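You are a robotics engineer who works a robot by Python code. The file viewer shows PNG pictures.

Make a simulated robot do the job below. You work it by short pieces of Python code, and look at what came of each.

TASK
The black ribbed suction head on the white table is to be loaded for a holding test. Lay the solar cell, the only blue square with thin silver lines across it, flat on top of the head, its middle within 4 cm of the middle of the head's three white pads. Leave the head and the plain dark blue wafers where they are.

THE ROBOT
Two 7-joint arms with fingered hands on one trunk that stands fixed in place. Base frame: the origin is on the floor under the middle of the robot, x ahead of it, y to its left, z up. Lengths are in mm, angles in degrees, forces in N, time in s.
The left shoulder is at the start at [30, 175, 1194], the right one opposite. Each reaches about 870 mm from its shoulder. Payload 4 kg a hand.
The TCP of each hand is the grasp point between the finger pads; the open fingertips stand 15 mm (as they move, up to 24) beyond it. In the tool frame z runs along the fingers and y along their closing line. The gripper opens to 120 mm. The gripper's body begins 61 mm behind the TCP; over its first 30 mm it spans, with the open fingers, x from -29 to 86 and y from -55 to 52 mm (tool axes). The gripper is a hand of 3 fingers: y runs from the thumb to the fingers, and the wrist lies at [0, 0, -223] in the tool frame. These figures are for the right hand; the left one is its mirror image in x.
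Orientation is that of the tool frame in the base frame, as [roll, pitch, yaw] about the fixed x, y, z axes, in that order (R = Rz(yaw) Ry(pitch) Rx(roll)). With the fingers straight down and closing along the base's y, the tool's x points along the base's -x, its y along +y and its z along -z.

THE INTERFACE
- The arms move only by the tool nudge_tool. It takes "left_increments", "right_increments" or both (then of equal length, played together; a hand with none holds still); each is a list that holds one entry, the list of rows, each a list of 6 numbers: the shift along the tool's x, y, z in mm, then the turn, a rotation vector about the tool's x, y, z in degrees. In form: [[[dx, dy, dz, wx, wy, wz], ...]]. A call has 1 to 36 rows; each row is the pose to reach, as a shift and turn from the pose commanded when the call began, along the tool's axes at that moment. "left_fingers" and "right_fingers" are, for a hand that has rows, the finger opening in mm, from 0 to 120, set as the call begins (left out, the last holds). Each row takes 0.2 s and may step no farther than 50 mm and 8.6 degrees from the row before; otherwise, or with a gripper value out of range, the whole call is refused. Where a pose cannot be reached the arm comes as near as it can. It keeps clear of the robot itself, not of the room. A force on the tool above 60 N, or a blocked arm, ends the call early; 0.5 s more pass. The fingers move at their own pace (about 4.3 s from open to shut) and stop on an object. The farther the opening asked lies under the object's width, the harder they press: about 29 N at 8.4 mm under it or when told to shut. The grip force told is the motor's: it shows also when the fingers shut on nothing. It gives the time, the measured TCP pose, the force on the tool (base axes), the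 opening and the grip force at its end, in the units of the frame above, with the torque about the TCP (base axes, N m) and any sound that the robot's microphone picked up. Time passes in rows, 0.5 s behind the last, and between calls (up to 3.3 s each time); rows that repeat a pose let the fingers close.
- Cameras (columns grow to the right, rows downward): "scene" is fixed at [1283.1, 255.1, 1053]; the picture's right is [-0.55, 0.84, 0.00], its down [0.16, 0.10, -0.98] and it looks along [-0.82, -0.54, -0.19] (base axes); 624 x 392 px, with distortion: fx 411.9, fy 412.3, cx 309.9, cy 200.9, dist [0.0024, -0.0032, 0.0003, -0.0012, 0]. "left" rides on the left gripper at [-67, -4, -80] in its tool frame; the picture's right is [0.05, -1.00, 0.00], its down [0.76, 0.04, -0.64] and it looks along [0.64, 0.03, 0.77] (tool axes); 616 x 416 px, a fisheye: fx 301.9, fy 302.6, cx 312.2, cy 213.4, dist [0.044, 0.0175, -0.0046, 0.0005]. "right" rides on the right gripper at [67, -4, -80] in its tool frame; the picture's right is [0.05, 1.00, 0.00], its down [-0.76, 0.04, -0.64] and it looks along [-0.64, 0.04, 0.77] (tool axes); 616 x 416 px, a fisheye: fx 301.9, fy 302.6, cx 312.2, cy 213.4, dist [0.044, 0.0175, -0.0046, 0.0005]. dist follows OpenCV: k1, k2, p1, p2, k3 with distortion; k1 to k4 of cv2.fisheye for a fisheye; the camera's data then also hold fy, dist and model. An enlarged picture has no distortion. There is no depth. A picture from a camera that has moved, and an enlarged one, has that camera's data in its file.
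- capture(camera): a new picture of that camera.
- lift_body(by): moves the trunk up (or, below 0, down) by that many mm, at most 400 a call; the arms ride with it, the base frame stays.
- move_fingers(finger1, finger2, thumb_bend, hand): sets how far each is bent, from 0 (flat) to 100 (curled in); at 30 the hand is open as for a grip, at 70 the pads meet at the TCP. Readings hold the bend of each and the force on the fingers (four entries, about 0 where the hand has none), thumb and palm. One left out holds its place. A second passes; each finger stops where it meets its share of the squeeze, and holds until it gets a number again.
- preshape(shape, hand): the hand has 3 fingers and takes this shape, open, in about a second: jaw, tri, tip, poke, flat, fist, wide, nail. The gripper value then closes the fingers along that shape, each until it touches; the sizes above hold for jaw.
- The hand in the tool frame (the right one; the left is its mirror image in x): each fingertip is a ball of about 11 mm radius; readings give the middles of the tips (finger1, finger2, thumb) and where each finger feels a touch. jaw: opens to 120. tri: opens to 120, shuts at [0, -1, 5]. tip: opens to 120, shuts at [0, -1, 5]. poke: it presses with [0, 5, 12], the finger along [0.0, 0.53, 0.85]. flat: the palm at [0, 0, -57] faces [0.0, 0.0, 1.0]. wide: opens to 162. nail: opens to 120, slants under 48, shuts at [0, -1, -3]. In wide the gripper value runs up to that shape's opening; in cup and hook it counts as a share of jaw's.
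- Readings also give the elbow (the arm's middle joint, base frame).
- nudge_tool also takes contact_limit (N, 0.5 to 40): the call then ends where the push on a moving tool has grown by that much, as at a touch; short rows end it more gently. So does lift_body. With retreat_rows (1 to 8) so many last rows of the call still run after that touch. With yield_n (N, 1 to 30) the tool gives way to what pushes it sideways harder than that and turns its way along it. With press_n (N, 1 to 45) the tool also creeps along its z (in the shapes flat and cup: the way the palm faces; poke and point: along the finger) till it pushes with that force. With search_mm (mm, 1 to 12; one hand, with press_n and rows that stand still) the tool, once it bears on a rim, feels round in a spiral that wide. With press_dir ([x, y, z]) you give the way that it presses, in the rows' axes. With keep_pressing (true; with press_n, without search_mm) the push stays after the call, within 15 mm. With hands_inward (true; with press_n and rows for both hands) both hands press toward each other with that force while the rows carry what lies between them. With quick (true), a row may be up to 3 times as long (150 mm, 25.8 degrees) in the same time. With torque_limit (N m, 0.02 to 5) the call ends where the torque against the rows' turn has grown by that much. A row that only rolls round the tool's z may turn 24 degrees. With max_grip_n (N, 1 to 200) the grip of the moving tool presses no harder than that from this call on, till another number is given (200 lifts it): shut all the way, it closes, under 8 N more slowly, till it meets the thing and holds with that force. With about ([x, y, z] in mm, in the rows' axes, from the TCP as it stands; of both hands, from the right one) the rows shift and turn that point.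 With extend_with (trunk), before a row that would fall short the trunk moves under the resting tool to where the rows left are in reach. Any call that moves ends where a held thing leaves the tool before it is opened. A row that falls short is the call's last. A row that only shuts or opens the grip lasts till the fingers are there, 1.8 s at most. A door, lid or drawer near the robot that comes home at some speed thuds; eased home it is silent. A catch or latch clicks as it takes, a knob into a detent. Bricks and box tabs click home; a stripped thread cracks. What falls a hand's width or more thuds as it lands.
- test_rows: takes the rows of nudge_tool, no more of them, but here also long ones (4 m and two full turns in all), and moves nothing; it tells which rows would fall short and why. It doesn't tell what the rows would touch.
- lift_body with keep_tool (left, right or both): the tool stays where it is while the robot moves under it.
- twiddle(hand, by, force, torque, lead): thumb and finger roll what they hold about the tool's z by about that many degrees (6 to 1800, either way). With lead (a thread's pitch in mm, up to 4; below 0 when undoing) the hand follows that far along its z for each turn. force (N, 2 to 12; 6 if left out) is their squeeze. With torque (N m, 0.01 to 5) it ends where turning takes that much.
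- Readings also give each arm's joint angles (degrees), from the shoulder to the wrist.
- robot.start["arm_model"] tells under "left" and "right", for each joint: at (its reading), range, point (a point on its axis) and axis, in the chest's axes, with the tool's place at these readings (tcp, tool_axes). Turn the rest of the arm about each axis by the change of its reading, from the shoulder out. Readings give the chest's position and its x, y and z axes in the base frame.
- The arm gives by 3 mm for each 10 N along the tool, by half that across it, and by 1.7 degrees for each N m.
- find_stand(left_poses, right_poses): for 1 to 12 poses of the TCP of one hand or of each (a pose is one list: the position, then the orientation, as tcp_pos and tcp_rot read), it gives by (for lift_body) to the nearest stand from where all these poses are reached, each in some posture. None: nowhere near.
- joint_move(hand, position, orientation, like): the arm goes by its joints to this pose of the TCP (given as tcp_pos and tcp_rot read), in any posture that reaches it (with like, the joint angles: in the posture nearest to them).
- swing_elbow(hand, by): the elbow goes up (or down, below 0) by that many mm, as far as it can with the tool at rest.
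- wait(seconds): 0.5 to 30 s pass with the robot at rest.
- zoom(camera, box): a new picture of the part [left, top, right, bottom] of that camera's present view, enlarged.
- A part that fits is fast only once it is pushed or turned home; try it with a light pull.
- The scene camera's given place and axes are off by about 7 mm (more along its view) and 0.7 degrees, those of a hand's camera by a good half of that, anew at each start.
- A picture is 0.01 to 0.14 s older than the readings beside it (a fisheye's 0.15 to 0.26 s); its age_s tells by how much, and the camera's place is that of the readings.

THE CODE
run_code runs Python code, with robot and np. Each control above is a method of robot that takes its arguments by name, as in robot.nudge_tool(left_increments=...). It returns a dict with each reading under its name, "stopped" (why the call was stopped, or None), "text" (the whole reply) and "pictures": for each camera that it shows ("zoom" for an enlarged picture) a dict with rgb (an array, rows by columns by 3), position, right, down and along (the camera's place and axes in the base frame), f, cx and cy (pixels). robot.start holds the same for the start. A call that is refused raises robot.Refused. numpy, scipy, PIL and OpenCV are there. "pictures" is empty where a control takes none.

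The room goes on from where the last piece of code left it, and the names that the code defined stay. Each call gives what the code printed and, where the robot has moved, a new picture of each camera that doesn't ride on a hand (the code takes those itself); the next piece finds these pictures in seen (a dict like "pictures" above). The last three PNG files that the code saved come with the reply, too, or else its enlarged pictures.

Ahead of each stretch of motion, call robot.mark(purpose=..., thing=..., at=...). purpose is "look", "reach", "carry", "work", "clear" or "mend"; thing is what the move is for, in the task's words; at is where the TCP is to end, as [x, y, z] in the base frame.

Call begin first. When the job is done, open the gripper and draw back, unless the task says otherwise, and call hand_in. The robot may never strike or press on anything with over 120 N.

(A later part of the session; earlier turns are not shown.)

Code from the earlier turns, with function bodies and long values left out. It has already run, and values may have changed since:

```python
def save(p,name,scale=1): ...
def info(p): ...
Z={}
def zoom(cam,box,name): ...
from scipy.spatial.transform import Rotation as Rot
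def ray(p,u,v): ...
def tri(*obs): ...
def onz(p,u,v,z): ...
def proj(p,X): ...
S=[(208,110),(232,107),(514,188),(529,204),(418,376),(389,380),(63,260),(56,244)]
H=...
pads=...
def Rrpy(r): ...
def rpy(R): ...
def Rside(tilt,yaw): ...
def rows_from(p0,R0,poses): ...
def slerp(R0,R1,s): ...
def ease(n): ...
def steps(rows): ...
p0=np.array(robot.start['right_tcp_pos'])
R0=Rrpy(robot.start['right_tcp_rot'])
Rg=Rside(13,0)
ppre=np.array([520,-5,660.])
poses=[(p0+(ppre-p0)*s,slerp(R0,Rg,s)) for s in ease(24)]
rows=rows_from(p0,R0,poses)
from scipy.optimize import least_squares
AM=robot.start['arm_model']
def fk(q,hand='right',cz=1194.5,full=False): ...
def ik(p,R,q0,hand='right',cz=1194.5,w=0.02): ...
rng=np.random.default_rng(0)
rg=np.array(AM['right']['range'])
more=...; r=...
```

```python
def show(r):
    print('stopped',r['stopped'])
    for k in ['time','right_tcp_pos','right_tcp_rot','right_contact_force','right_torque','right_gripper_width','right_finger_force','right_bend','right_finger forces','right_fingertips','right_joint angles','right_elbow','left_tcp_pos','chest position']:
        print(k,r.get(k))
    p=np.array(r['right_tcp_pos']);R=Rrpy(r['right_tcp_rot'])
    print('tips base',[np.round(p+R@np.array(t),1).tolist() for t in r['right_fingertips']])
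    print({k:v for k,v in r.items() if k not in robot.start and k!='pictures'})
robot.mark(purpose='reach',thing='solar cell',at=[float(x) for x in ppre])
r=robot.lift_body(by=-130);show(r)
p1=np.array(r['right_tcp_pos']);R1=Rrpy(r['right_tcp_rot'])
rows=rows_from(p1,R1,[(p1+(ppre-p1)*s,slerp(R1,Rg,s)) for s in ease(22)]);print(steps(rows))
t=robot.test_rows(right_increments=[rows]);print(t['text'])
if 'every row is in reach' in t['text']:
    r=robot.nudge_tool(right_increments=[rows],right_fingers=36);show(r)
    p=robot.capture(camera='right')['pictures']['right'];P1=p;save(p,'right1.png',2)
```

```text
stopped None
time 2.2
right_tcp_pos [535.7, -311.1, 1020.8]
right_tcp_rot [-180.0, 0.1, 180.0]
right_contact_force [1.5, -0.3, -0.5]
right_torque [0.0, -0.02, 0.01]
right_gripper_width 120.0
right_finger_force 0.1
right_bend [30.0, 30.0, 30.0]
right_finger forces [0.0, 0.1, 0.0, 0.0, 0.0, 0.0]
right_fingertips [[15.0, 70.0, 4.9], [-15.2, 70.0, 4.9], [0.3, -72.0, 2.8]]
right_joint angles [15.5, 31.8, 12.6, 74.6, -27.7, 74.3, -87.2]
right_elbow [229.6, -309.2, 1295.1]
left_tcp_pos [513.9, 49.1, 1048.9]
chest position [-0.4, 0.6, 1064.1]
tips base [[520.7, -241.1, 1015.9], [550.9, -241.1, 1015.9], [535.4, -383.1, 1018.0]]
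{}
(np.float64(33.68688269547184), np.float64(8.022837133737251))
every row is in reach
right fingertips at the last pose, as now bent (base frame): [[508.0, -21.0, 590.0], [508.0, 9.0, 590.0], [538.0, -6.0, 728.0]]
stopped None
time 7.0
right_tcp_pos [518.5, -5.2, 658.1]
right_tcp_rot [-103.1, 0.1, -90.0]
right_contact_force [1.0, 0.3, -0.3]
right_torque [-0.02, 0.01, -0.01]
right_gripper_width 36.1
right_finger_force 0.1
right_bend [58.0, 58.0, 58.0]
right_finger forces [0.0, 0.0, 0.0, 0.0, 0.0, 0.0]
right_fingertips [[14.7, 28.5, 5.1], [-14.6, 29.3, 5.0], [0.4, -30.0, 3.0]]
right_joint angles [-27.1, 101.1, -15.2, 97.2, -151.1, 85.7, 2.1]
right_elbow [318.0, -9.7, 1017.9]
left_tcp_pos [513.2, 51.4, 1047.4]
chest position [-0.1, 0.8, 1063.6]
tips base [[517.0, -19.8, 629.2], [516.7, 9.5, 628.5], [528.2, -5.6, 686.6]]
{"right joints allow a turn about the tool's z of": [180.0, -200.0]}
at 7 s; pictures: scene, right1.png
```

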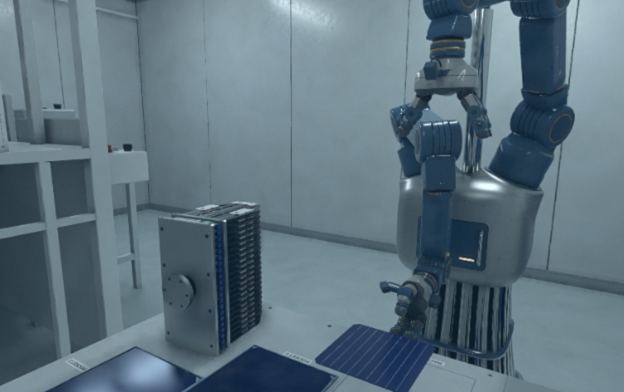

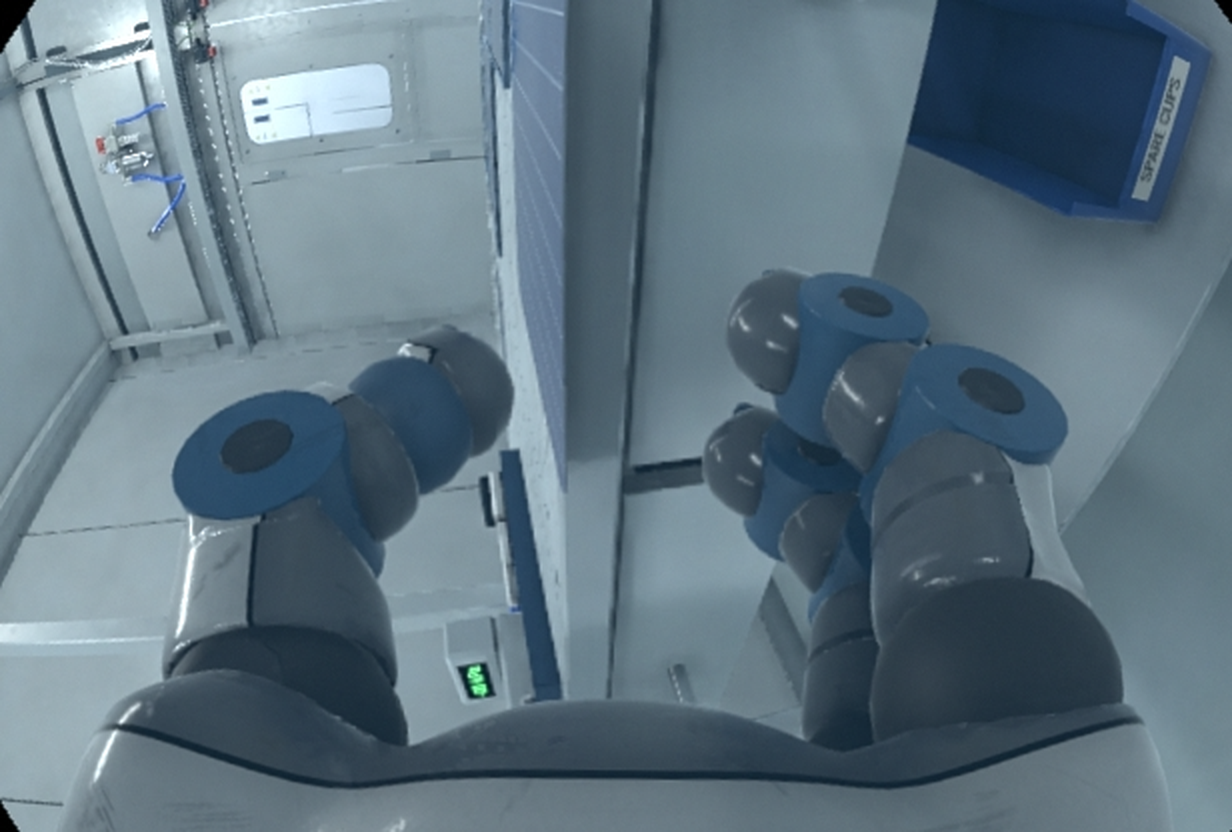

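```python
zoom('right',[240,190,330,280],'r1_far')
zoom('right',[235,0,335,100],'r1_near')
zoom('scene',[360,270,460,360],'s1_hand')
for X in [(575.2,67.6,651),(584,77,651),(732.6,77,651),(575.5,-80,651),(600,77,651)]:
    print(X,proj(Z['r1_far'],X),proj(Z['r1_near'],X))
for X in [[517.0, -19.8, 629.2], [516.7, 9.5, 628.5], [528.2, -5.6, 686.6]]: print(proj(Z['s1_hand'],X),proj(P1,X)*2)
```

```text
r1_far (616, 616, 3) {'position': [443.3, -72.3, 680.9], 'right': [-0.229, -0.0522, -0.972], 'down': [-0.6367, 0.7634, 0.109], 'along': [0.7363, 0.6439, -0.2081], 'f': 2009.9, 'cx': 495.5, 'cy': 158.8, 'age_s': 0.203}
r1_near (616, 616, 3) {'position': [443.3, -72.3, 680.9], 'right': [-0.229, -0.0522, -0.972], 'down': [-0.6367, 0.7634, 0.109], 'along': [0.7363, 0.6439, -0.2081], 'f': 1370.5, 'cx': 456.3, 'cy': 1152.2, 'age_s': 0.203}
s1_hand (388, 624, 3) {'position': [1283.1, 255.1, 1053.0], 'right': [-0.5459, 0.8379, 0.0], 'down': [0.1576, 0.1026, -0.9822], 'along': [-0.8229, -0.5361, -0.188], 'f': 1779.5, 'cx': -120.9, 'cy': -298.3, 'age_s': 0.105}
(575.2, 67.6, 651) [407.7 362.1] [ 396.5 1290.8]
(584, 77, 651) [388.6 365. ] [ 383.4 1292.8]
(732.6, 77, 651) [ 208.8 -309.5] [260.8 832.9]
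(575.5, -80, 651) [  479.  -1743.2] [ 445.1 -144.7]
(600, 77, 651) [360.6 259.8] [ 364.3 1221.1]
[269.  256.5] [805.9 352.7]
[328.3 274.3] [774.6 477.2]
[294.4 160.9] [463.  412.5]
at 7 s; pictures: r1_far.png, r1_near.png, s1_hand.png
```

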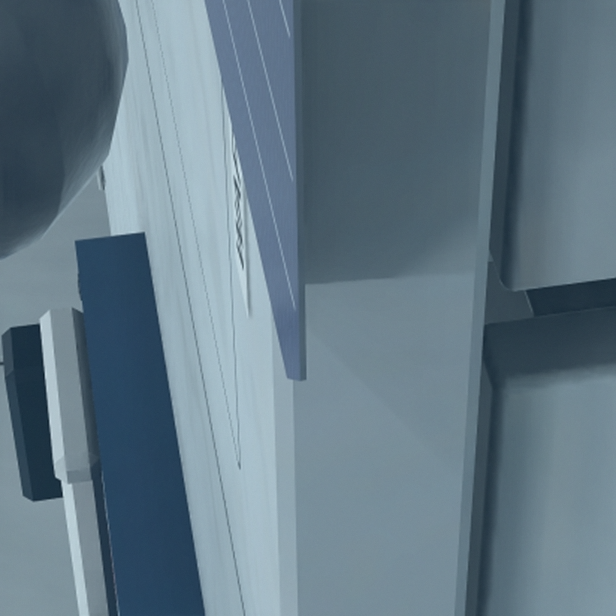

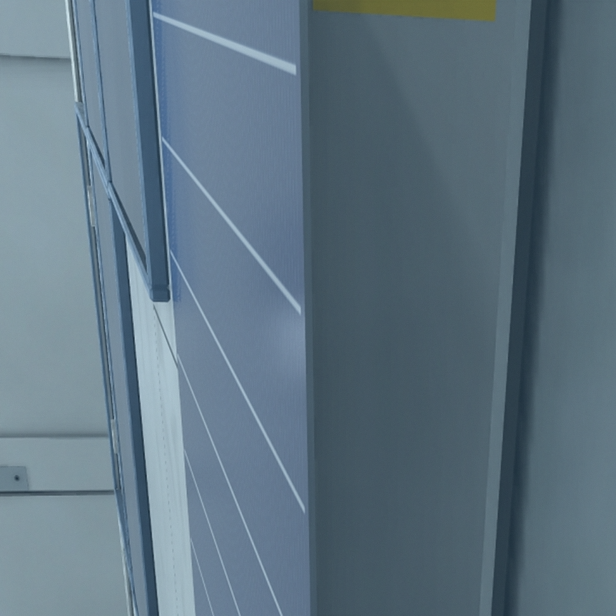

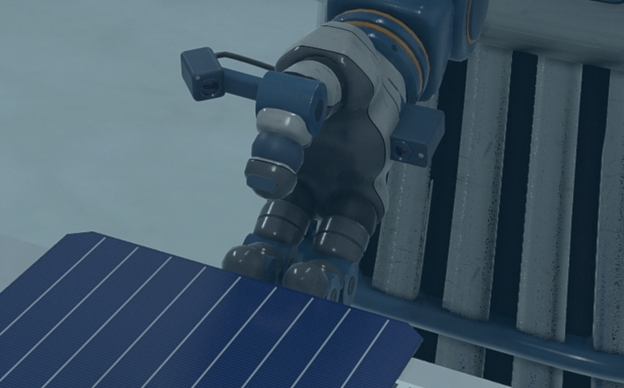

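```python
r1=r
zoom('right',[340,120,440,270],'r1_f')
zoom('right',[180,150,270,240],'r1_t')
zoom('scene',[378,295,438,345],'s1_tips')
tips1=[np.array(r1['right_tcp_pos'])+Rrpy(r1['right_tcp_rot'])@np.array(t) for t in r1['right_fingertips']]
for n in ['r1_f','r1_t','s1_tips']: print(n,[proj(Z[n],X) for X in tips1])
```

```text
r1_f (616, 616, 3) {'position': [443.3, -72.3, 680.9], 'right': [-0.229, -0.0522, -0.972], 'down': [-0.6367, 0.7634, 0.109], 'along': [0.7363, 0.6439, -0.2081], 'f': 1152.8, 'cx': -10.5, 'cy': 386.1, 'age_s': 0.203}
r1_t (616, 616, 3) {'position': [443.3, -72.3, 680.9], 'right': [-0.229, -0.0522, -0.972], 'down': [-0.6367, 0.7634, 0.109], 'along': [0.7363, 0.6439, -0.2081], 'f': 1873.3, 'cx': 879.5, 'cy': 430.8, 'age_s': 0.203}
s1_tips (388, 624, 3) {'position': [1283.1, 255.1, 1053.0], 'right': [-0.5459, 0.8379, 0.0], 'down': [0.1576, 0.1026, -0.9822], 'along': [-0.8229, -0.5361, -0.188], 'f': 3199.0, 'cx': -450.8, 'cy': -729.9, 'age_s': 0.105}
r1_f [array([347.4, 239.9]), array([282.5, 483.5]), array([-325.7,  357.8])]
r1_t [array([1461. ,  193.3]), array([1355.6,  589.1]), array([367.3, 384.7])]
s1_tips [array([249.9, 267.5]), array([356.5, 299.5]), array([295.5,  95.5])]
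at 7 s; pictures: r1_f.png, r1_t.png, s1_tips.png
```

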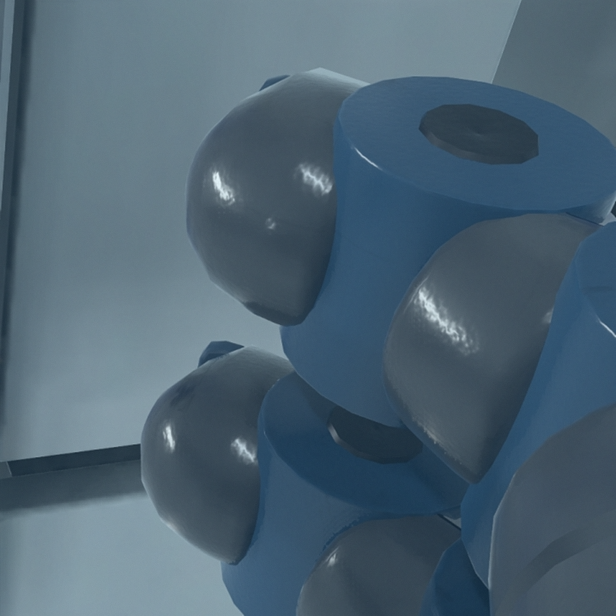

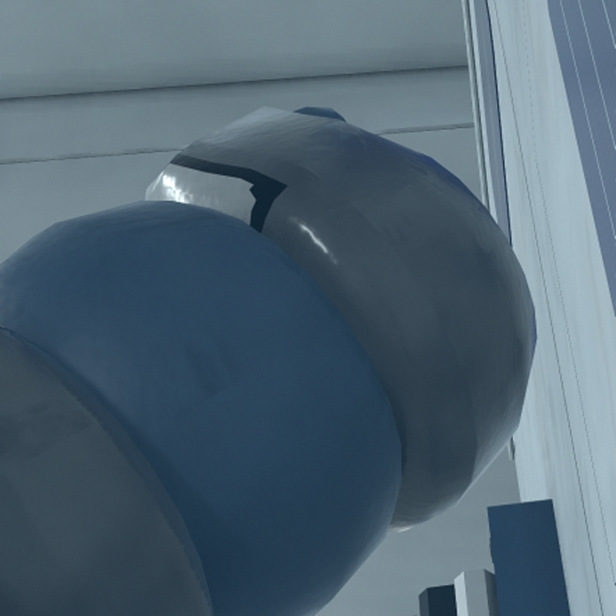

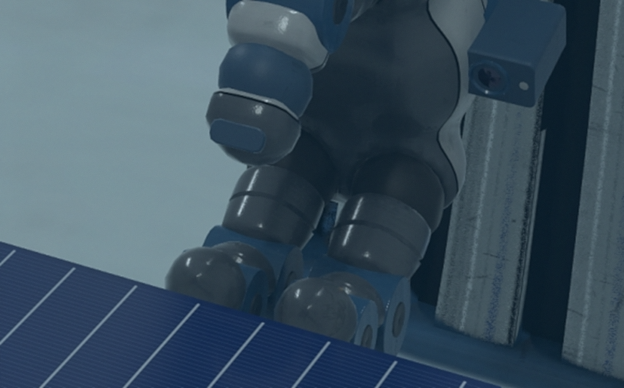

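```python
def corr(p,d):
    A=np.array([p['right'],p['down'],p['along']],float).T
    q=dict(p);q['position']=np.array(p['position'])+A@d[:3]
    B=A@Rot.from_rotvec(d[3:],degrees=True).as_matrix()
    q['right'],q['down'],q['along']=B.T;return q
sil=[('r1_f',0,[(187,205),(192,172),(207,138),(235,110),(193,245),(213,282),(243,307),(280,323)]),
('r1_f',1,[(141,455),(146,420),(165,390),(200,364),(145,485),(162,522),(190,547),(222,561)]),
('r1_t',2,[(345,122),(420,152),(470,190),(510,245),(533,305),(536,345),(520,420),(495,462),(460,500),(410,528)])]
sc=[(205,287),(314,316),(254,123)]
bus={'r_cell':([(174,206),(205,208),(236,209),(267,211),(297,213),(328,215),(358,217),(388,219),(418,221)],[(86,488),(112,489),(138,490),(164,491),(189,492),(215,493),(240,494),(266,495),(291,496)]),
's_cell':([(242,113),(272,121),(302,130),(333,139),(365,148),(397,157),(430,167),(464,177),(498,187)],[(81,262),(113,274),(148,287),(183,299),(219,312),(256,326),(294,340),(333,354),(373,369)])}
def res(x):
    ds,dh=x[:6],x[6:12];cx,cy,cz,yaw,h,ch,pitch,eo,rf,rt=x[12:22]
    C={n:corr(Z[n],ds if n[0]=='s' else (dh+x[22:28] if n[:2]=='r_' else dh)) for n in ['s_cell','r_cell','r1_f','r1_t','s1_tips','r1_near','r1_far','s_head','r_head']}
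    Rz=Rot.from_euler('z',yaw,degrees=True).as_matrix();W=lambda a,b:Rz@[a,b,0]+[cx,cy,cz]
    cor=[(-h+ch,-h),(-h,-h+ch),(-h,h-ch),(-h+ch,h),(h-ch,h),(h,h-ch),(h,-h+ch),(h-ch,-h)]
    o=[]
    for c,s,rr in zip(cor,S,R_): o+=[*(proj(C['s_cell'],W(*c))-s),*(proj(C['r_cell'],W(*c))-rr)]
    for n,(a,b) in bus.items():
        for i in range(9): o+=[*(proj(C[n],W(-h+eo,(i-4)*pitch))-a[i]),*(proj(C[n],W(h-eo,(i-4)*pitch))-b[i])]
    for i,uv in zip([0,1,2],[(296,70),(300,312),(304,512)]): o+=[*(proj(C['r1_near'],W(-h+eo,(i-4)*pitch))-uv)/2]
    for i,uv in zip([6,7,8],[(290,35),(292,180),(294,312)]): o+=[*(proj(C['r1_far'],W(-h+eo,(i-4)*pitch))-uv)/3]
    o+=[*(proj(C['r1_far'],W(*cor[2]))-(299,380))/2,*(proj(C['r1_far'],W(*cor[3]))-(287,378))/2]
    for n,i,pts in sil:
        for uv in pts:
            a,d=ray(C[n],*uv);o.append((np.linalg.norm(np.cross(tips1[i]-a,d))-(rt if i==2 else rf))/0.7)
    for i in range(3): o+=[*(proj(C['s1_tips'],tips1[i])-sc[i])/3]
    for k,(s,rr) in H.items(): o.append(tri((C['s_head'],*s),(C['r_head'],*rr))[1][0]/0.5)
    o+=[*(ds[:3]/[5,5,9]),*(ds[3:]/0.5),*(dh[:3]/3),*(dh[3:]/0.35),*(x[22:25]/0.8),*(x[25:28]/0.1),(rf-11)/1,(rt-12)/1,(h-83)/2]
    return np.array(o)
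R_=[(139,217),(161,200),(434,216),(442,235),(318,489),(301,500),(72,489),(63,476)]
x0=np.r_[np.zeros(12),658,-6,658,0,83,9,17,2,11,12,np.zeros(6)]
s=least_squares(res,x0);X=s.x
np.set_printoptions(precision=2,suppress=True)
print(X[:6],X[6:12],X[12:22],X[22:]);print(np.sqrt(np.mean(s.fun**2)));print(np.sqrt(np.diag(np.linalg.inv(s.jac.T@s.jac)))[12:22]);print(s.fun[104:])
ds,dh,dh0=X[:6],X[6:12],X[6:12]+X[22:28];cz=X[14]
for uv in [(208,191),(350,234),(498,278)]: print('edge s',onz(corr(Z['s_edge'],ds),*uv,cz-1))
for uv in [(130,249),(425,268)]: print('edge r',onz(corr(Z['r_cell'],dh0),*uv,cz-1))
for uv in [(274,400),(280,600)]: print('edge r1',onz(corr(Z['r1_far'],dh),*uv,cz-1))
for k,(s_,rr) in H.items(): print(k,tri((corr(Z['s_head'],ds),*s_),(corr(Z['r_head'],dh0),*rr)))
```

```text
[ 3.04 -3.75 -0.72  0.09  0.46 -0.22] [ 2.77  2.6  -1.04 -0.11  0.06  0.19] [658.95   0.55 658.59  -0.05  82.55   8.74  16.58   2.39  10.88  11.89] [ 0.18  0.17  0.   -0.    0.    0.04]
0.5726778338577305
[0.6  0.52 0.36 0.14 0.19 0.19 0.04 0.16 0.37 0.34]
[-0.21  0.21  0.18 -0.54  0.17  0.03 -0.38  0.37 -0.09  0.3   0.09 -0.74
  0.09  0.31 -0.07  0.11 -0.53 -0.38 -0.14 -0.29 -0.68 -0.78 -0.99 -0.94
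  0.65  0.69  0.24 -0.26  0.74  1.01  0.87  0.71  0.25 -0.12 -0.19 -0.22
  0.01  0.03  0.09  0.04  0.12 -0.08  0.89  0.09 -0.16  1.21 -0.24 -2.31
  0.65  0.28  0.07  0.02  0.36  1.55  0.57  1.55  0.61 -0.75 -0.08  0.19
  0.92 -0.43  0.92  0.87 -0.35 -0.32  0.16  0.54  0.22  0.21  0.   -0.01
  0.04  0.36 -0.12 -0.11 -0.22]
edge s [600.08  83.63 657.59]
edge s [600.43 145.46 657.59]
edge s [600.14 204.14 657.59]
edge r [600.82 -81.84 657.59]
edge r [602.2   83.09 657.59]
edge r1 [603.84 106.45 657.59]
edge r1 [603.9  144.88 657.59]
holeR (array([ 738.43, -333.97,  893.79]), [np.float64(0.3250023435128169), np.float64(0.3250023435128655)])
holeL (array([ 730.01, -254.62,  893.9 ]), [np.float64(0.13797255846010575), np.float64(0.1379725584600025)])
slotR (array([ 651.53, -314.8 ,  893.54]), [np.float64(0.0370225570858793), np.float64(0.03702255708589689)])
slotL (array([ 648.95, -291.03,  893.97]), [np.float64(0.010313892733512697), np.float64(0.010313892733487259)])
scrR (array([ 798.55, -339.85,  893.91]), [np.float64(0.1780998200539316), np.float64(0.17809982005401714)])
scrL (array([ 787.16, -235.96,  893.85]), [np.float64(0.7758183596298187), np.float64(0.7758183596300328)])
scrR2 (array([ 830.09, -336.8 ,  894.06]), [np.float64(0.2852199708869538), np.float64(0.2852199708870348)])
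scrL2 (array([ 818.26, -232.95,  893.79]), [np.float64(0.776365006922864), np.float64(0.7763650069228905)])
at 7 s; pictures: none, as the robot has not moved
```

```python
def cur(r): return np.array(r['right_tcp_pos']),Rrpy(r['right_tcp_rot'])
pa,Ra=cur(r1);pg=np.array([581.5,0.5,659.]);Rg=Rside(7,0)
rows=rows_from(pa,Ra,[(pa+(pg-pa)*s,slerp(Ra,Rg,s)) for s in ease(10)])
robot.mark(purpose='reach',thing='solar cell',at=pg.tolist())
r=robot.nudge_tool(right_increments=[rows],right_fingers=18,contact_limit=4);show(r);r2=r
p=robot.capture(camera='right')['pictures']['right'];P2=p;save(p,'right2.png',2)
zoom('right',[230,120,400,280],'r2_tips')
zoom('scene',[310,280,460,392],'s2_cell')
```

```text
stopped None
time 10.3
right_tcp_pos [581.1, 0.1, 659.4]
right_tcp_rot [-97.1, -0.3, -90.1]
right_contact_force [-0.6, -0.8, -0.6]
right_torque [0.03, 0.01, 0.01]
right_gripper_width 17.9
right_finger_force 0.2
right_bend [64.0, 64.0, 64.0]
right_finger forces [0.1, 0.1, 0.0, 0.1, 0.0, 0.0]
right_fingertips [[15.0, 18.6, 4.7], [-15.3, 20.5, 5.2], [-0.3, -20.9, 3.1]]
right_joint angles [-25.0, 105.2, -18.7, 81.9, -151.3, 80.9, -0.8]
right_elbow [320.5, -20.3, 995.1]
left_tcp_pos [513.1, 51.1, 1047.6]
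chest position [-0.3, 0.6, 1063.7]
tips base [[583.4, -15.0, 640.4], [583.8, 15.3, 638.3], [586.8, 0.5, 679.8]]
{"right joints allow a turn about the tool's z of": [180.0, -190.0]}
r2_tips (616, 616, 3) {'position': [503.6, -66.3, 672.6], 'right': [-0.124, -0.0578, -0.9906], 'down': [-0.6421, 0.7658, 0.0358], 'along': [0.7565, 0.6405, -0.1321], 'f': 1039.1, 'cx': 297.4, 'cy': 358.2, 'age_s': 0.196}
s2_cell (388, 624, 3) {'position': [1283.1, 255.1, 1053.0], 'right': [-0.5459, 0.8379, 0.0], 'down': [0.1576, 0.1026, -0.9822], 'along': [-0.8229, -0.5361, -0.188], 'f': 1428.9, 'cx': 51.1, 'cy': -274.0, 'age_s': 0.098}
at 10 s; pictures: scene, right2.png, r2_tips.png, s2_cell.png
```

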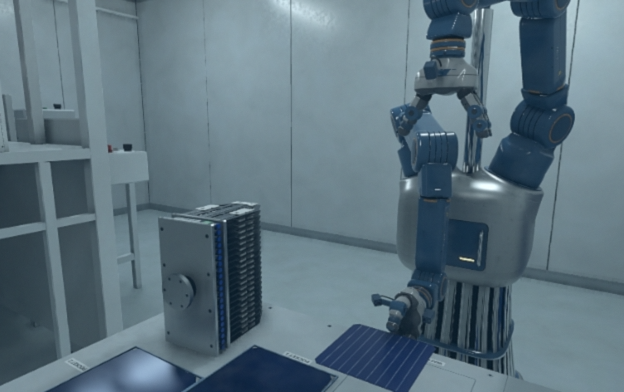

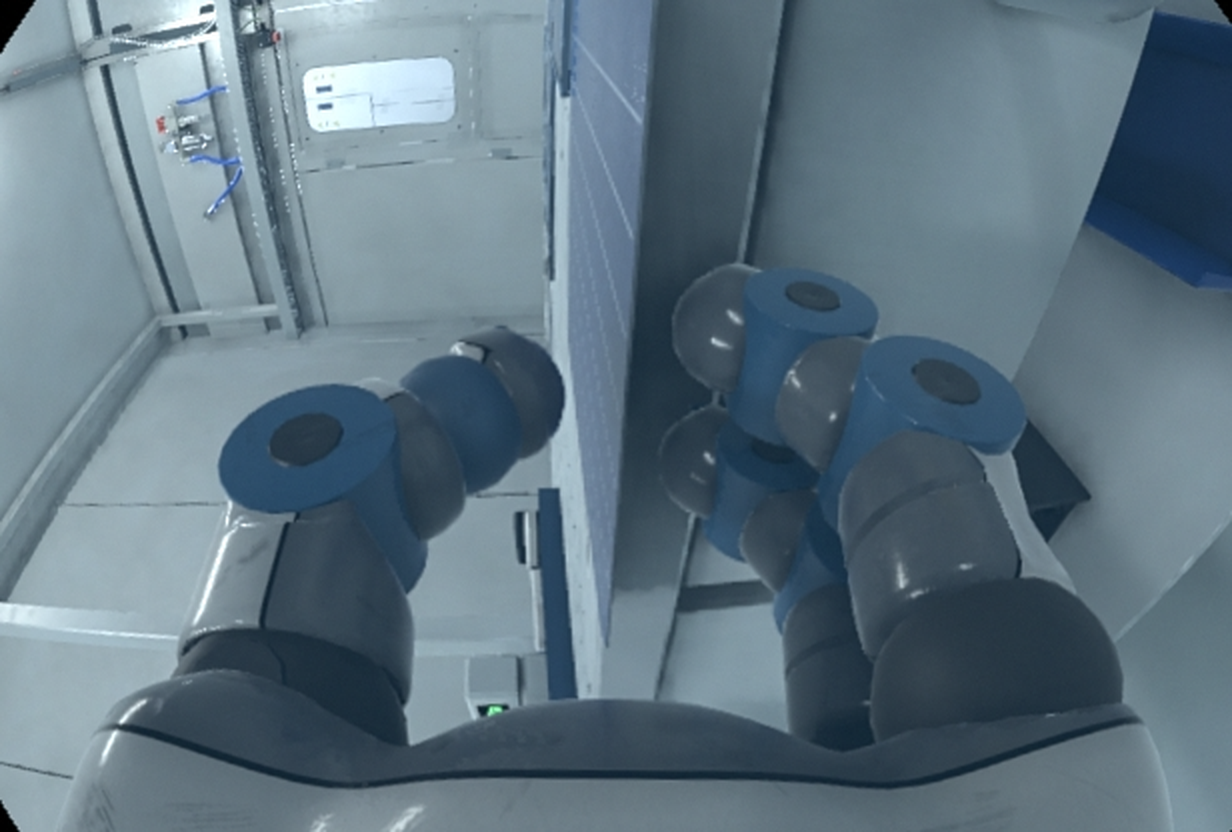

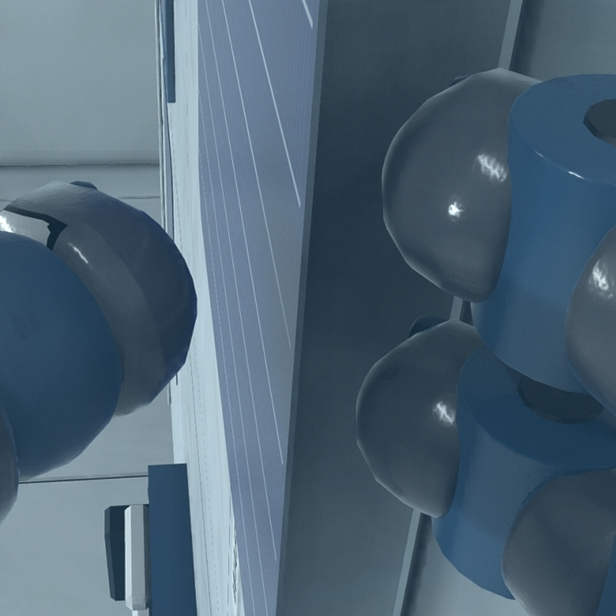

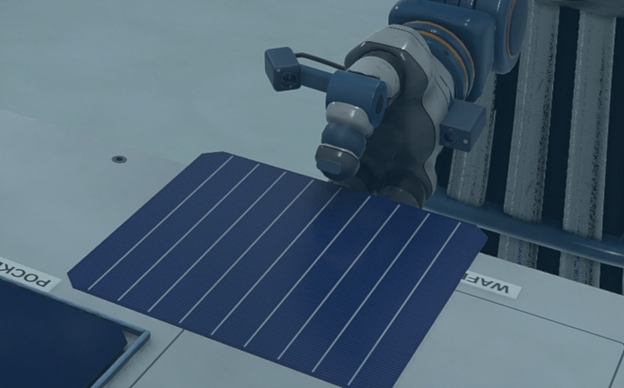

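```python
c=corr(Z['r2_tips'],dh)
for i in range(2,9): print(i,proj(c,[658.95-82.55+2.39,0.55+(i-4)*16.58,658.6]))
obs=[(311,27),(300,207),(290,348),(283,465),(276,560)]
f=lambda d:np.concatenate([proj(c,np.array([658.95-82.55+2.39,0.55+(i-2)*16.58,658.6])+d)-uv for i,uv in enumerate(obs)])
s=least_squares(f,np.zeros(3));print(s.x,s.fun)
```

```text
2 [293.06  29.27]
3 [283.08 210.65]
4 [275.18 354.39]
5 [268.76 471.11]
6 [263.45 567.77]
7 [258.97 649.13]
8 [255.16 718.56]
[ 1.25  0.36 -1.66] [ 0.59  0.38 -0.35 -0.74  0.16  0.51 -0.57 -0.65  0.01  0.51]
at 10 s; pictures: none, as the robot has not moved
```

```python
pa,Ra=cur(r2);pg2=pa+[2.3,0.3,-1.2]
rows=rows_from(pa,Ra,[(pa+(pg2-pa)*s,Ra) for s in [0.6,1,1,1,1,1,1]])
robot.mark(purpose='reach',thing='solar cell',at=pg2.tolist())
r=robot.nudge_tool(right_increments=[rows],right_fingers=0,max_grip_n=12);show(r);r3=r
zoom('right',[230,120,400,280],'r3_tips')
zoom('scene',[310,280,460,392],'s3_cell')
```

```text
stopped None
time 11.9
right_tcp_pos [582.7, -0.6, 658.7]
right_tcp_rot [-97.2, -0.3, -90.1]
right_contact_force [-2.1, 0.1, 0.3]
right_torque [0.01, 0.04, -0.02]
right_gripper_width 1.1
right_finger_force 12.0
right_bend [72.0, 73.0, 73.0]
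right_finger forces [5.7, 5.5, 0.0, 0.0, 8.6, 0.1]
right_fingertips [[15.3, 6.7, 6.6], [-14.6, 7.7, 6.2], [-0.1, -9.5, 1.9]]
right_joint angles [-25.0, 105.4, -18.8, 81.3, -151.3, 80.5, -0.9]
right_elbow [317.8, -20.2, 992.9]
left_tcp_pos [512.8, 51.1, 1047.8]
chest position [-0.6, 0.6, 1063.8]
tips base [[588.4, -15.9, 651.3], [587.9, 13.9, 650.2], [585.8, -0.5, 667.9]]
{'left_mean force': [0.09, -0.24, -0.05], 'right_mean force': [-3.1, 0.16, 0.57], 'right_touch': [[14.8, 0.4, 6.7], [-15.4, 2.2, 9.2], [0.5, -1.2, 4.1]], "right joints allow a turn about the tool's z of": [180.0, -190.0]}
r3_tips (616, 616, 3) {'position': [502.8, -66.8, 672.4], 'right': [-0.1249, -0.0592, -0.9904], 'down': [-0.6423, 0.7657, 0.0353], 'along': [0.7562, 0.6405, -0.1337], 'f': 1039.1, 'cx': 297.4, 'cy': 358.2, 'age_s': 0.2}
s3_cell (388, 624, 3) {'position': [1283.1, 255.1, 1053.0], 'right': [-0.5459, 0.8379, 0.0], 'down': [0.1576, 0.1026, -0.9822], 'along': [-0.8229, -0.5361, -0.188], 'f': 1428.9, 'cx': 51.1, 'cy': -274.0, 'age_s': 0.102}
at 12 s; pictures: scene, r3_tips.png, s3_cell.png
```

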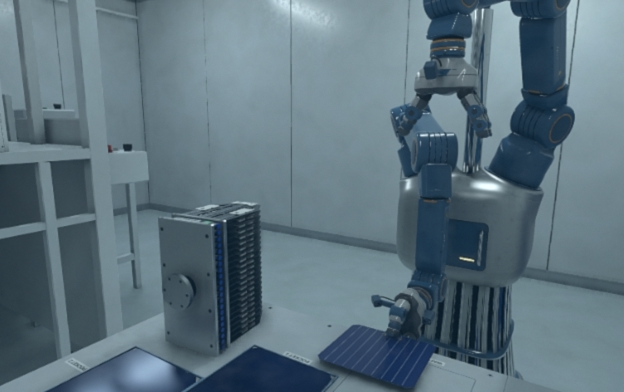

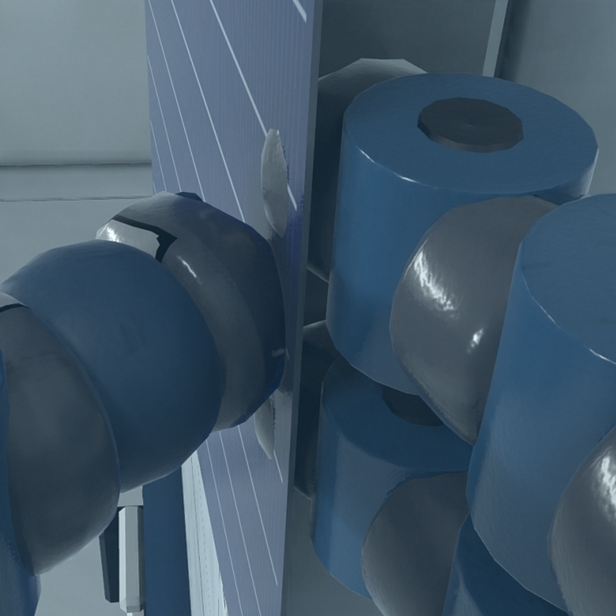

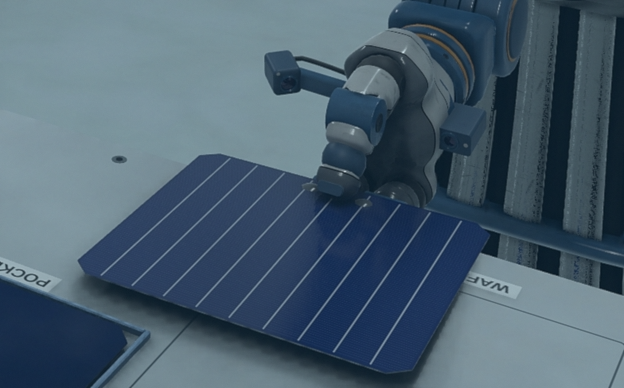

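```python
h,ch,pitch,eo=82.55,8.74,16.58,2.39
COR=np.array([(-h+ch,-h,0),(-h,-h+ch,0),(-h,h-ch,0),(-h+ch,h,0),(h-ch,h,0),(h,h-ch,0),(h,-h+ch,0),(h-ch,-h,0)])
def fitcell(obs,x0):
    def f(x):
        R=Rrpy(x[3:]);return np.concatenate([(proj(c,R@np.array(P)+x[:3])-uv)*w for c,P,uv,w in obs])
    s=least_squares(f,x0);return s.x,np.abs(s.fun).max()
cs_=corr(Z['s3_cell'],ds)
obs=[(cs_,COR[i],uv,1) for i,uv in enumerate([(199,155),(221,153),(477,222),(490,235),(412,371),(386,374),(85,273),(78,260)])]
xc,e=fitcell(obs,[659,0,665,0,-5,0]);print(xc,e)
pa,Ra=cur(r3);Rc=Rrpy(xc[3:]);R_tc=Ra.T@Rc;p_tc=Ra.T@(xc[:3]-pa);print(p_tc)
ch_=corr(Z['r_head'],dh0);cs=[]
for k,v in pads.items():
    pts=np.array([onz(ch_,*uv,893.8) for uv in v]);cs.append(pts.mean(0));print(k,pts.mean(0))
mid=np.mean(cs,0);print('mid',mid)
out=[onz(ch_,*uv,892) for uv in [(185,92),(410,86),(115,262),(499,246),(150,508),(498,492)]];print(np.array(out))
ax=(cs[1]+cs[2])/2-cs[0];yawh=np.degrees(np.arctan2(ax[1],ax[0]));ax/=np.linalg.norm(ax);print(yawh,[(o-mid)@ax for o in out])
Rp=Rrpy([0,0,yawh])@R_tc.T;cgoal=mid-5*ax+[0,0,1];pp=cgoal-Rp@p_tc;print(pp,rpy(Rp))
from scipy.interpolate import BSpline
ctrl=np.array([pa,pa+[-12,0,25],[570,-25,830],[575,-95,945],[605,-260,945],pp+[0,0,35],pp+[0,0,16]])
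k=3;n=len(ctrl);sp=BSpline(np.r_[[0]*k,np.linspace(0,1,n-k+1),[1]*k],ctrl,k)
u=np.linspace(0,1,1000);pts=sp(u);L=np.r_[0,np.cumsum(np.linalg.norm(np.diff(pts,axis=0),axis=1))]
poses=[(sp(np.interp(s*L[-1],L,u)),slerp(Ra,Rp,s)) for s in ease(28)]
for p,R in poses:
    W=(R@(R_tc@COR.T+p_tc[:,None])).T+p;print(p,'ymin %.0f zmin %.0f'%(W[:,1].min(),W[:,2].min()))
rows=rows_from(pa,Ra,poses);print(steps(rows));print(robot.test_rows(right_increments=[rows])['text'])
```

```text
[658.2    4.43 663.63  -0.63  -3.87   2.9 ] 1.2224986704644607
[ -5.14 -14.38  74.27]
front [ 654.53 -302.48  893.8 ]
R [ 725.21 -335.5   893.8 ]
L [ 716.94 -256.02  893.8 ]
mid [ 698.89 -298.    893.8 ]
[[ 642.39 -333.39  892.  ]
 [ 637.72 -274.01  892.  ]
 [ 697.21 -353.9   892.  ]
 [ 686.33 -243.5   892.  ]
 [ 795.36 -345.85  892.  ]
 [ 782.49 -230.29  892.  ]]
5.762604529489825 [np.float64(-59.77196158970499), np.float64(-58.44868804436429), np.float64(-7.28526169119971), np.float64(-7.030490211026613), np.float64(91.18064264957873), np.float64(89.9724939810166)]
[ 618.61 -307.32  894.97] [-101.1     0.13  -87.21]
[582.03  -0.61 660.18] ymin -82 zmin 659
[580.32  -0.78 664.72] ymin -82 zmin 663
[578.18  -1.35 672.43] ymin -82 zmin 671
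[576.06  -2.51 683.26] ymin -84 zmin 682
[574.22  -4.38 697.04] ymin -85 zmin 696
[572.76  -7.03 713.54] ymin -88 zmin 712
[571.71 -10.52 732.51] ymin -92 zmin 731
[571.08 -14.94 753.66] ymin -96 zmin 752
[570.82 -20.4  776.67] ymin -101 zmin 775
[570.89 -27.07 801.15] ymin -108 zmin 800
[571.2  -35.3  826.64] ymin -116 zmin 826
[571.78 -45.71 852.46] ymin -127 zmin 851
[572.83 -59.19 877.62] ymin -140 zmin 877
[574.62 -76.73 900.52] ymin -158 zmin 900
[577.43 -98.75 919.  ] ymin -180 zmin 918
[ 581.21 -124.14  931.43] ymin -205 zmin 931
[ 585.59 -150.69  938.55] ymin -232 zmin 938
[ 590.2  -176.83  942.08] ymin -258 zmin 942
[ 594.83 -201.75  943.18] ymin -283 zmin 943
[ 599.38 -224.94  942.67] ymin -306 zmin 942
[ 603.77 -246.05  941.08] ymin -327 zmin 941
[ 607.93 -264.76  938.68] ymin -346 zmin 938
[ 611.71 -280.74  935.25] ymin -362 zmin 935
[ 614.9  -293.49  930.44] ymin -374 zmin 930
[ 617.2  -302.22  924.09] ymin -383 zmin 924
[ 618.32 -306.31  917.34] ymin -387 zmin 917
[ 618.59 -307.26  912.6 ] ymin -388 zmin 912
[ 618.61 -307.32  910.97] ymin -388 zmin 911
(np.float64(28.90327021017177), np.float64(0.27245555370907637))
right hand would fall short: row 15, 16, 17, 18, 19, 20, 21, 22, 23, 24, 25, 26, 27, 28 (row 15: joint 5 at its end (1 is at the shoulder); short by 6.0 mm and 0.0 degrees; another posture of the arm reaches the last pose; with extend_with the robot looks for a place from which the rows are in reach)
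right fingertips at the last pose, as now bent (base frame): [[626.0, -322.0, 902.0], [623.0, -292.0, 901.0], [623.0, -307.0, 919.0]]
at 12 s; pictures: scene
```

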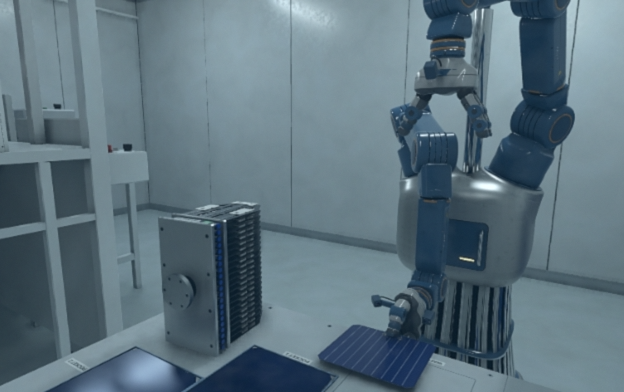

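```python
def path(ctrl,Ra,Rb,n=26,k=3):
    ctrl=np.array(ctrl,float);m=len(ctrl);sp=BSpline(np.r_[[0]*k,np.linspace(0,1,m-k+1),[1]*k],ctrl,k)
    u=np.linspace(0,1,1000);pts=sp(u);L=np.r_[0,np.cumsum(np.linalg.norm(np.diff(pts,axis=0),axis=1))]
    return [(sp(np.interp(s*L[-1],L,u)),slerp(Ra,Rb,s)) for s in ease(n)]
for dz in [130,200,270]:
    d=np.array([0,0,dz])
    ps=path([pa,[575,-15,max(900-dz,pa[2])],np.array([580,-110,935])-d,np.array([605,-260,935])-d,pp+[0,0,35]-d,pp-d],Ra,Rp)
    ps+=[(pp-d-ax*40,Rp),(pp-d-ax*80,Rp)]
    print(dz,robot.test_rows(right_increments=[rows_from(pa,Ra,ps)])['text'].split('\n')[0])
for yw in [0,-10,-20,-30,-58,yawh-90]:
    Rq=Rrpy([0,0,yw])@R_tc.T;a_=Rrpy([0,0,yw])[:,0];pq=mid-5*a_+[0,0,1]-Rq@p_tc
    ps=path([pa,pa+[-12,0,25],[570,-25,830],[575,-75,945],pq+[-10,40,50],pq+[0,0,35],pq],Ra,Rq,28)+[(pq-a_*40,Rq),(pq-a_*80,Rq)]
    print(yw,pq,robot.test_rows(right_increments=[rows_from(pa,Ra,ps)])['text'].split('\n')[0])
q=np.array(r3['right_joint angles'])
for dz in [0,130,200,270]:
    qq,e=ik(pp,Rp,q,cz=1064+dz);print(dz,qq,e,fk(qq,cz=1064+dz,full=True)[2][3])
```

```text
130 every row is in reach
200 every row is in reach
270 every row is in reach
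0 [ 618.08 -299.21  894.97] right hand would fall short: row 16, 17, 18, 19, 20, 21, 22, 23, 24, 25, 26, 27, 28, 29, 30 (row 16: joint 5 at its end (1 is at the shoulder); short by 13.0 mm and 0.0 degrees; another posture of the arm reaches the last pose; with extend_with the robot looks for a place from which the rows are in reach)
-10 [ 619.1  -285.16  894.97] right hand would fall short: row 19, 20, 21, 22, 23, 24, 25, 26, 27, 28, 29, 30 (row 19: joint 5 at its end (1 is at the shoulder); short by 11.0 mm and 0.0 degrees; another posture of the arm reaches the last pose; with extend_with the robot looks for a place from which the rows are in reach)
-20 [ 622.54 -271.5   894.97] every row is in reach
-30 [ 628.3  -258.64  894.97] every row is in reach
-58 [ 655.04 -230.11  894.97] right hand would fall short: row 21 (row 21: the arm would meet the other arm; short by 20.0 mm and 3.0 degrees; another posture of the arm reaches the last pose; with extend_with the robot looks for a place from which the rows are in reach)
-84.23739547051018 [ 689.57 -217.72  894.97] right hand would fall short: row 20, 23, 24, 25, 26, 27, 28, 29, 30 (row 20: the arm would meet the other arm; short by 10.0 mm and 2.0 degrees; no clear posture reaches the last pose from here; it does with the tool turned by [0.0, -6.0, 29.0] degrees about the base axes; with extend_with the robot looks for a place from which the rows are in reach)
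0 [ -27.55  118.    -94.77  111.37 -164.     81.72   85.01] 25.981897377298516 [308.49 -23.53 955.98]
130 [ -20.88  115.39  -80.18   98.5  -164.     79.04   66.62] 0.031568877291472196 [ 321.23  -55.12 1080.17]
200 [ -12.71  113.85  -70.93   87.02 -164.     78.12   52.79] 0.020976221673187367 [ 329.91  -94.   1139.1 ]
270 [  -2.82  116.58  -65.83   71.71 -164.     74.88   42.22] 0.01580064011720602 [ 322.44 -136.38 1175.75]
at 12 s; pictures: scene
```

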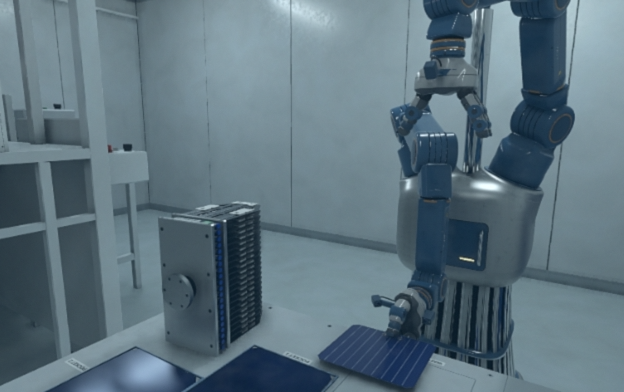

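```python
robot.mark(purpose='carry',thing='solar cell',at=[float(x) for x in pp])
r=robot.lift_body(by=200);show(r);r4=r
pa,Ra=cur(r4)
ok=r['stopped'] is None and min(r['right_finger forces'][0],r['right_finger forces'][1])>3 and r['right_gripper_width']>0.4
ps=path([pa,[580,-50,925],[590,-150,940],[610,-280,935],pp+[0,0,30],pp+[0,0,15]],Ra,Rp,18)
rows=rows_from(pa,Ra,ps);print(steps(rows),[np.round(p).tolist() for p,_ in ps])
t=robot.test_rows(right_increments=[rows_from(pa,Ra,ps+[(pp,Rp),(pp-ax*40,Rp),(pp-ax*80,Rp)])]);print(t['text'])
zoom('scene',[300,170,460,290],'s4_cell')
if ok and 'every row is in reach' in t['text']:
    r=robot.nudge_tool(right_increments=[rows]);show(r);r5=r
    p=robot.capture(camera='right')['pictures']['right'];P5=p;save(p,'right5.png',2)
    zoom('scene',[150,160,310,260],'s5_head')
```

```text
stopped None
time 14.9
right_tcp_pos [584.2, -0.2, 856.3]
right_tcp_rot [-97.0, 0.0, -90.0]
right_contact_force [-0.2, 0.6, -0.4]
right_torque [-0.04, 0.02, -0.01]
right_gripper_width 0.7
right_finger_force 12.2
right_bend [73.0, 72.0, 71.0]
right_finger forces [4.9, 4.3, 0.0, 0.1, 9.1, 0.0]
right_fingertips [[14.8, 6.8, 6.3], [-15.0, 8.3, 7.1], [-0.2, -11.5, 1.6]]
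right_joint angles [-24.3, 105.4, -18.5, 81.0, -151.9, 80.8, -1.1]
right_elbow [319.0, -23.3, 1191.3]
left_tcp_pos [513.9, 50.1, 1247.7]
chest position [0.6, -0.4, 1264.5]
tips base [[589.6, -15.0, 848.8], [590.2, 14.8, 847.2], [587.2, 0.0, 867.5]]
{'right_touch': [[15.2, -1.4, 5.1], [-15.4, 0.0, 4.1], [-0.1, -1.7, 3.8]]}
(np.float64(30.206317308958795), np.float64(0.4307015084004866)) [[584.0, -2.0, 858.0], [584.0, -7.0, 865.0], [583.0, -15.0, 875.0], [583.0, -27.0, 887.0], [583.0, -43.0, 901.0], [583.0, -63.0, 915.0], [585.0, -89.0, 926.0], [587.0, -117.0, 932.0], [591.0, -147.0, 935.0], [595.0, -177.0, 937.0], [599.0, -206.0, 937.0], [603.0, -233.0, 936.0], [607.0, -257.0, 934.0], [611.0, -278.0, 931.0], [615.0, -294.0, 927.0], [618.0, -304.0, 920.0], [619.0, -307.0, 913.0], [619.0, -307.0, 910.0]]
every row is in reach
right fingertips at the last pose, as now bent (base frame): [[543.0, -330.0, 890.0], [543.0, -300.0, 888.0], [542.0, -315.0, 908.0]]
s4_cell (388, 624, 3) {'position': [1283.1, 255.1, 1053.0], 'right': [-0.5459, 0.8379, 0.0], 'down': [0.1576, 0.1026, -0.9822], 'along': [-0.8229, -0.5361, -0.188], 'f': 1334.0, 'cx': 84.5, 'cy': 100.1, 'age_s': 0.097}
stopped None
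time 18.9
right_tcp_pos [618.2, -306.3, 911.7]
right_tcp_rot [-101.3, -0.1, -87.3]
right_contact_force [0.6, -0.2, -0.3]
right_torque [0.0, 0.0, 0.02]
right_gripper_width 0.0
right_finger_force 11.8
right_bend [72.0, 66.0, 70.0]
right_finger forces [5.5, 4.5, 0.0, 0.1, 9.7, 0.0]
right_fingertips [[14.4, 6.0, 5.7], [-15.0, 8.3, 7.1], [0.7, -10.7, 2.4]]
right_joint angles [-15.4, 114.1, -73.0, 90.5, -163.6, 78.2, 56.0]
right_elbow [328.2, -82.2, 1143.1]
left_tcp_pos [513.9, 49.0, 1247.6]
chest position [0.5, -0.4, 1265.0]
tips base [[623.3, -320.5, 904.7], [622.8, -291.1, 902.1], [622.7, -306.8, 921.7]]
{'right_touch': [[15.4, -1.6, 4.7], [-15.7, 0.2, 5.8], [0.7, -1.9, 4.3]], "right joints allow a turn about the tool's z of": [110.0, -230.0]}
s5_head (388, 624, 3) {'position': [1283.1, 255.1, 1053.0], 'right': [-0.5459, 0.8379, 0.0], 'down': [0.1576, 0.1026, -0.9822], 'along': [-0.8229, -0.5361, -0.188], 'f': 1600.8, 'cx': 622.0, 'cy': 158.8, 'age_s': 0.089}
at 19 s; pictures: scene, s4_cell.png, right5.png, s5_head.png
```

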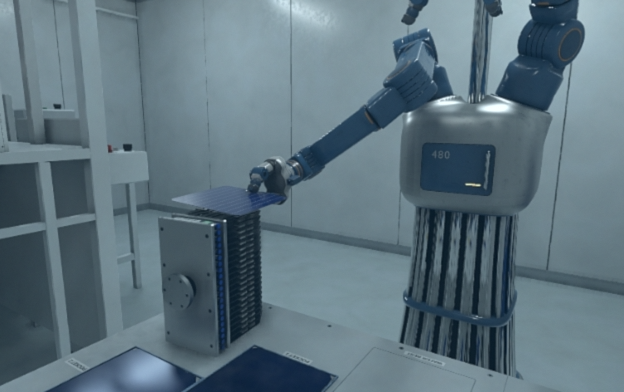

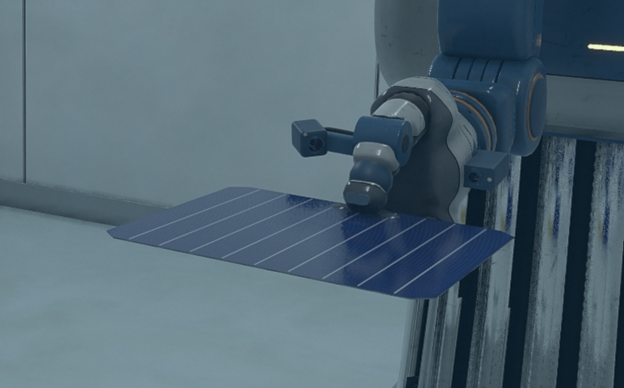

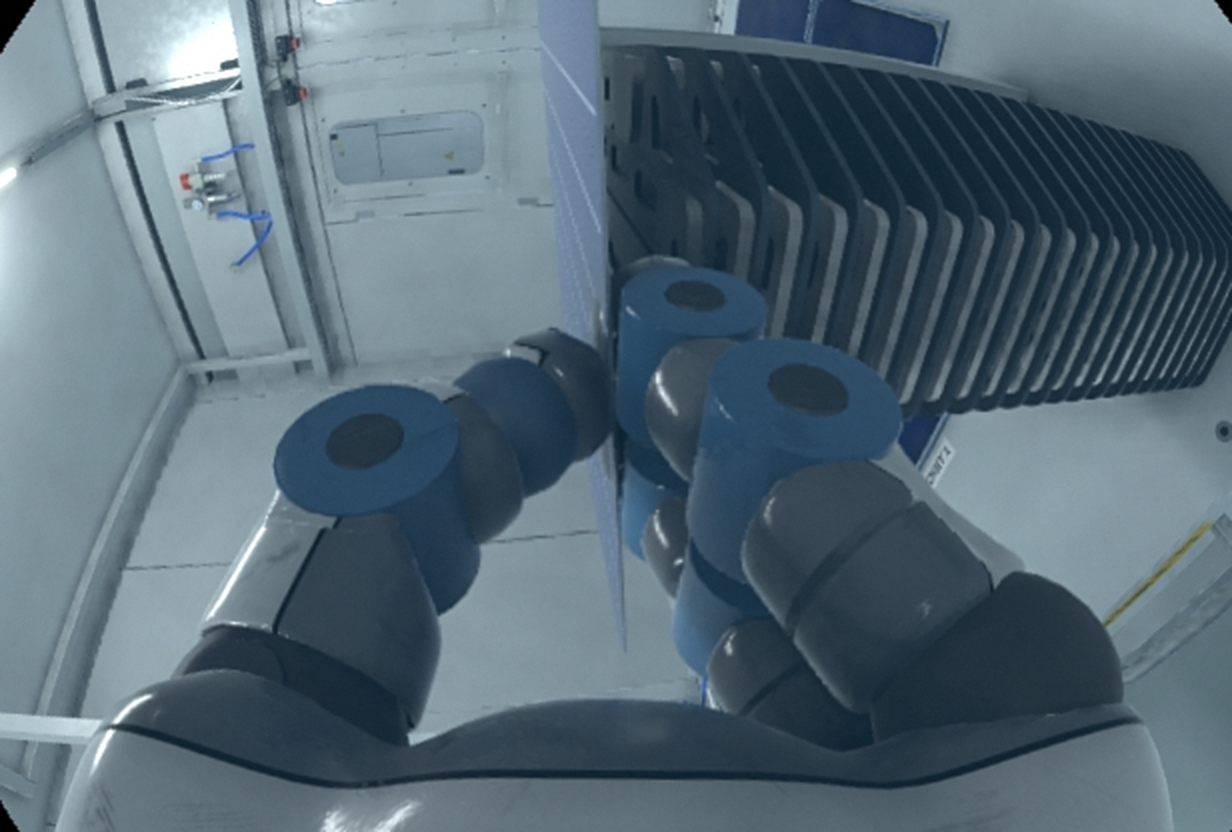

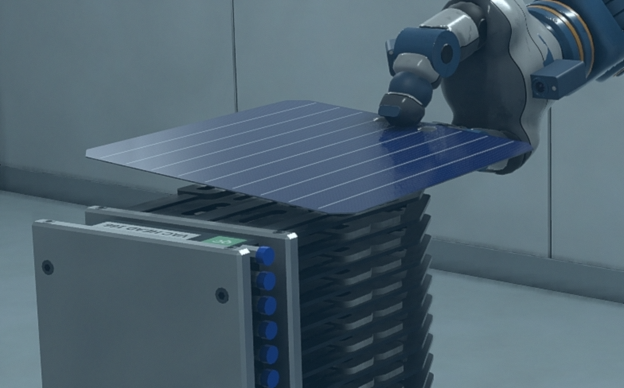

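```python
cs_=corr(Z['s5_head'],ds)
obs=[(cs_,COR[i],uv,1) for i,uv in enumerate([(284,101),(313,100),(525,141),(531,148),(357,214),(328,214),(86,156),(87,150)])]
xc,e=fitcell(obs,[694,-298,910,0,0,5]);print(xc,e)
c5=corr(P5,dh)
obs2=obs+[(c5,(-h+eo,-2*pitch,0),(594/2,113/2),1),(c5,(-h+eo,-pitch,0),(599/2,230/2),1),(c5,COR[2],(625/2,652/2),1)]
xc,e=fitcell(obs2,xc);print(xc,e)
pa,Ra=cur(r5);Rc=Rrpy(xc[3:]);R_tc=Ra.T@Rc;p_tc=Ra.T@(xc[:3]-pa);print(p_tc)
Rp=Rrpy([0,0,min(yawh,xc[5])])@R_tc.T;cgoal=mid-6.5*ax+[0,0,1.2];pp=cgoal-Rp@p_tc;print(pp,rpy(Rp))
ps=[(pa+(pp-pa)*s,slerp(Ra,Rp,s)) for s in ease(6)]
print(robot.test_rows(right_increments=[rows_from(pa,Ra,ps+[(pp-ax*40,Rp),(pp-ax*90,Rp)])])['text'])
```

```text
[ 691.77 -303.74  909.23   -4.51    2.31    3.81] 4.789817541719344
[ 683.6  -316.73  908.95   -5.14    4.15    5.74] 18.44727090311744
[13.49 -9.99 64.12]
[ 626.98 -288.13  894.63] [-97.43   5.25 -87.31]
every row is in reach
right fingertips at the last pose, as now bent (base frame): [[543.0, -312.0, 887.0], [542.0, -282.0, 888.0], [542.0, -298.0, 906.0]]
at 19 s; pictures: scene
```

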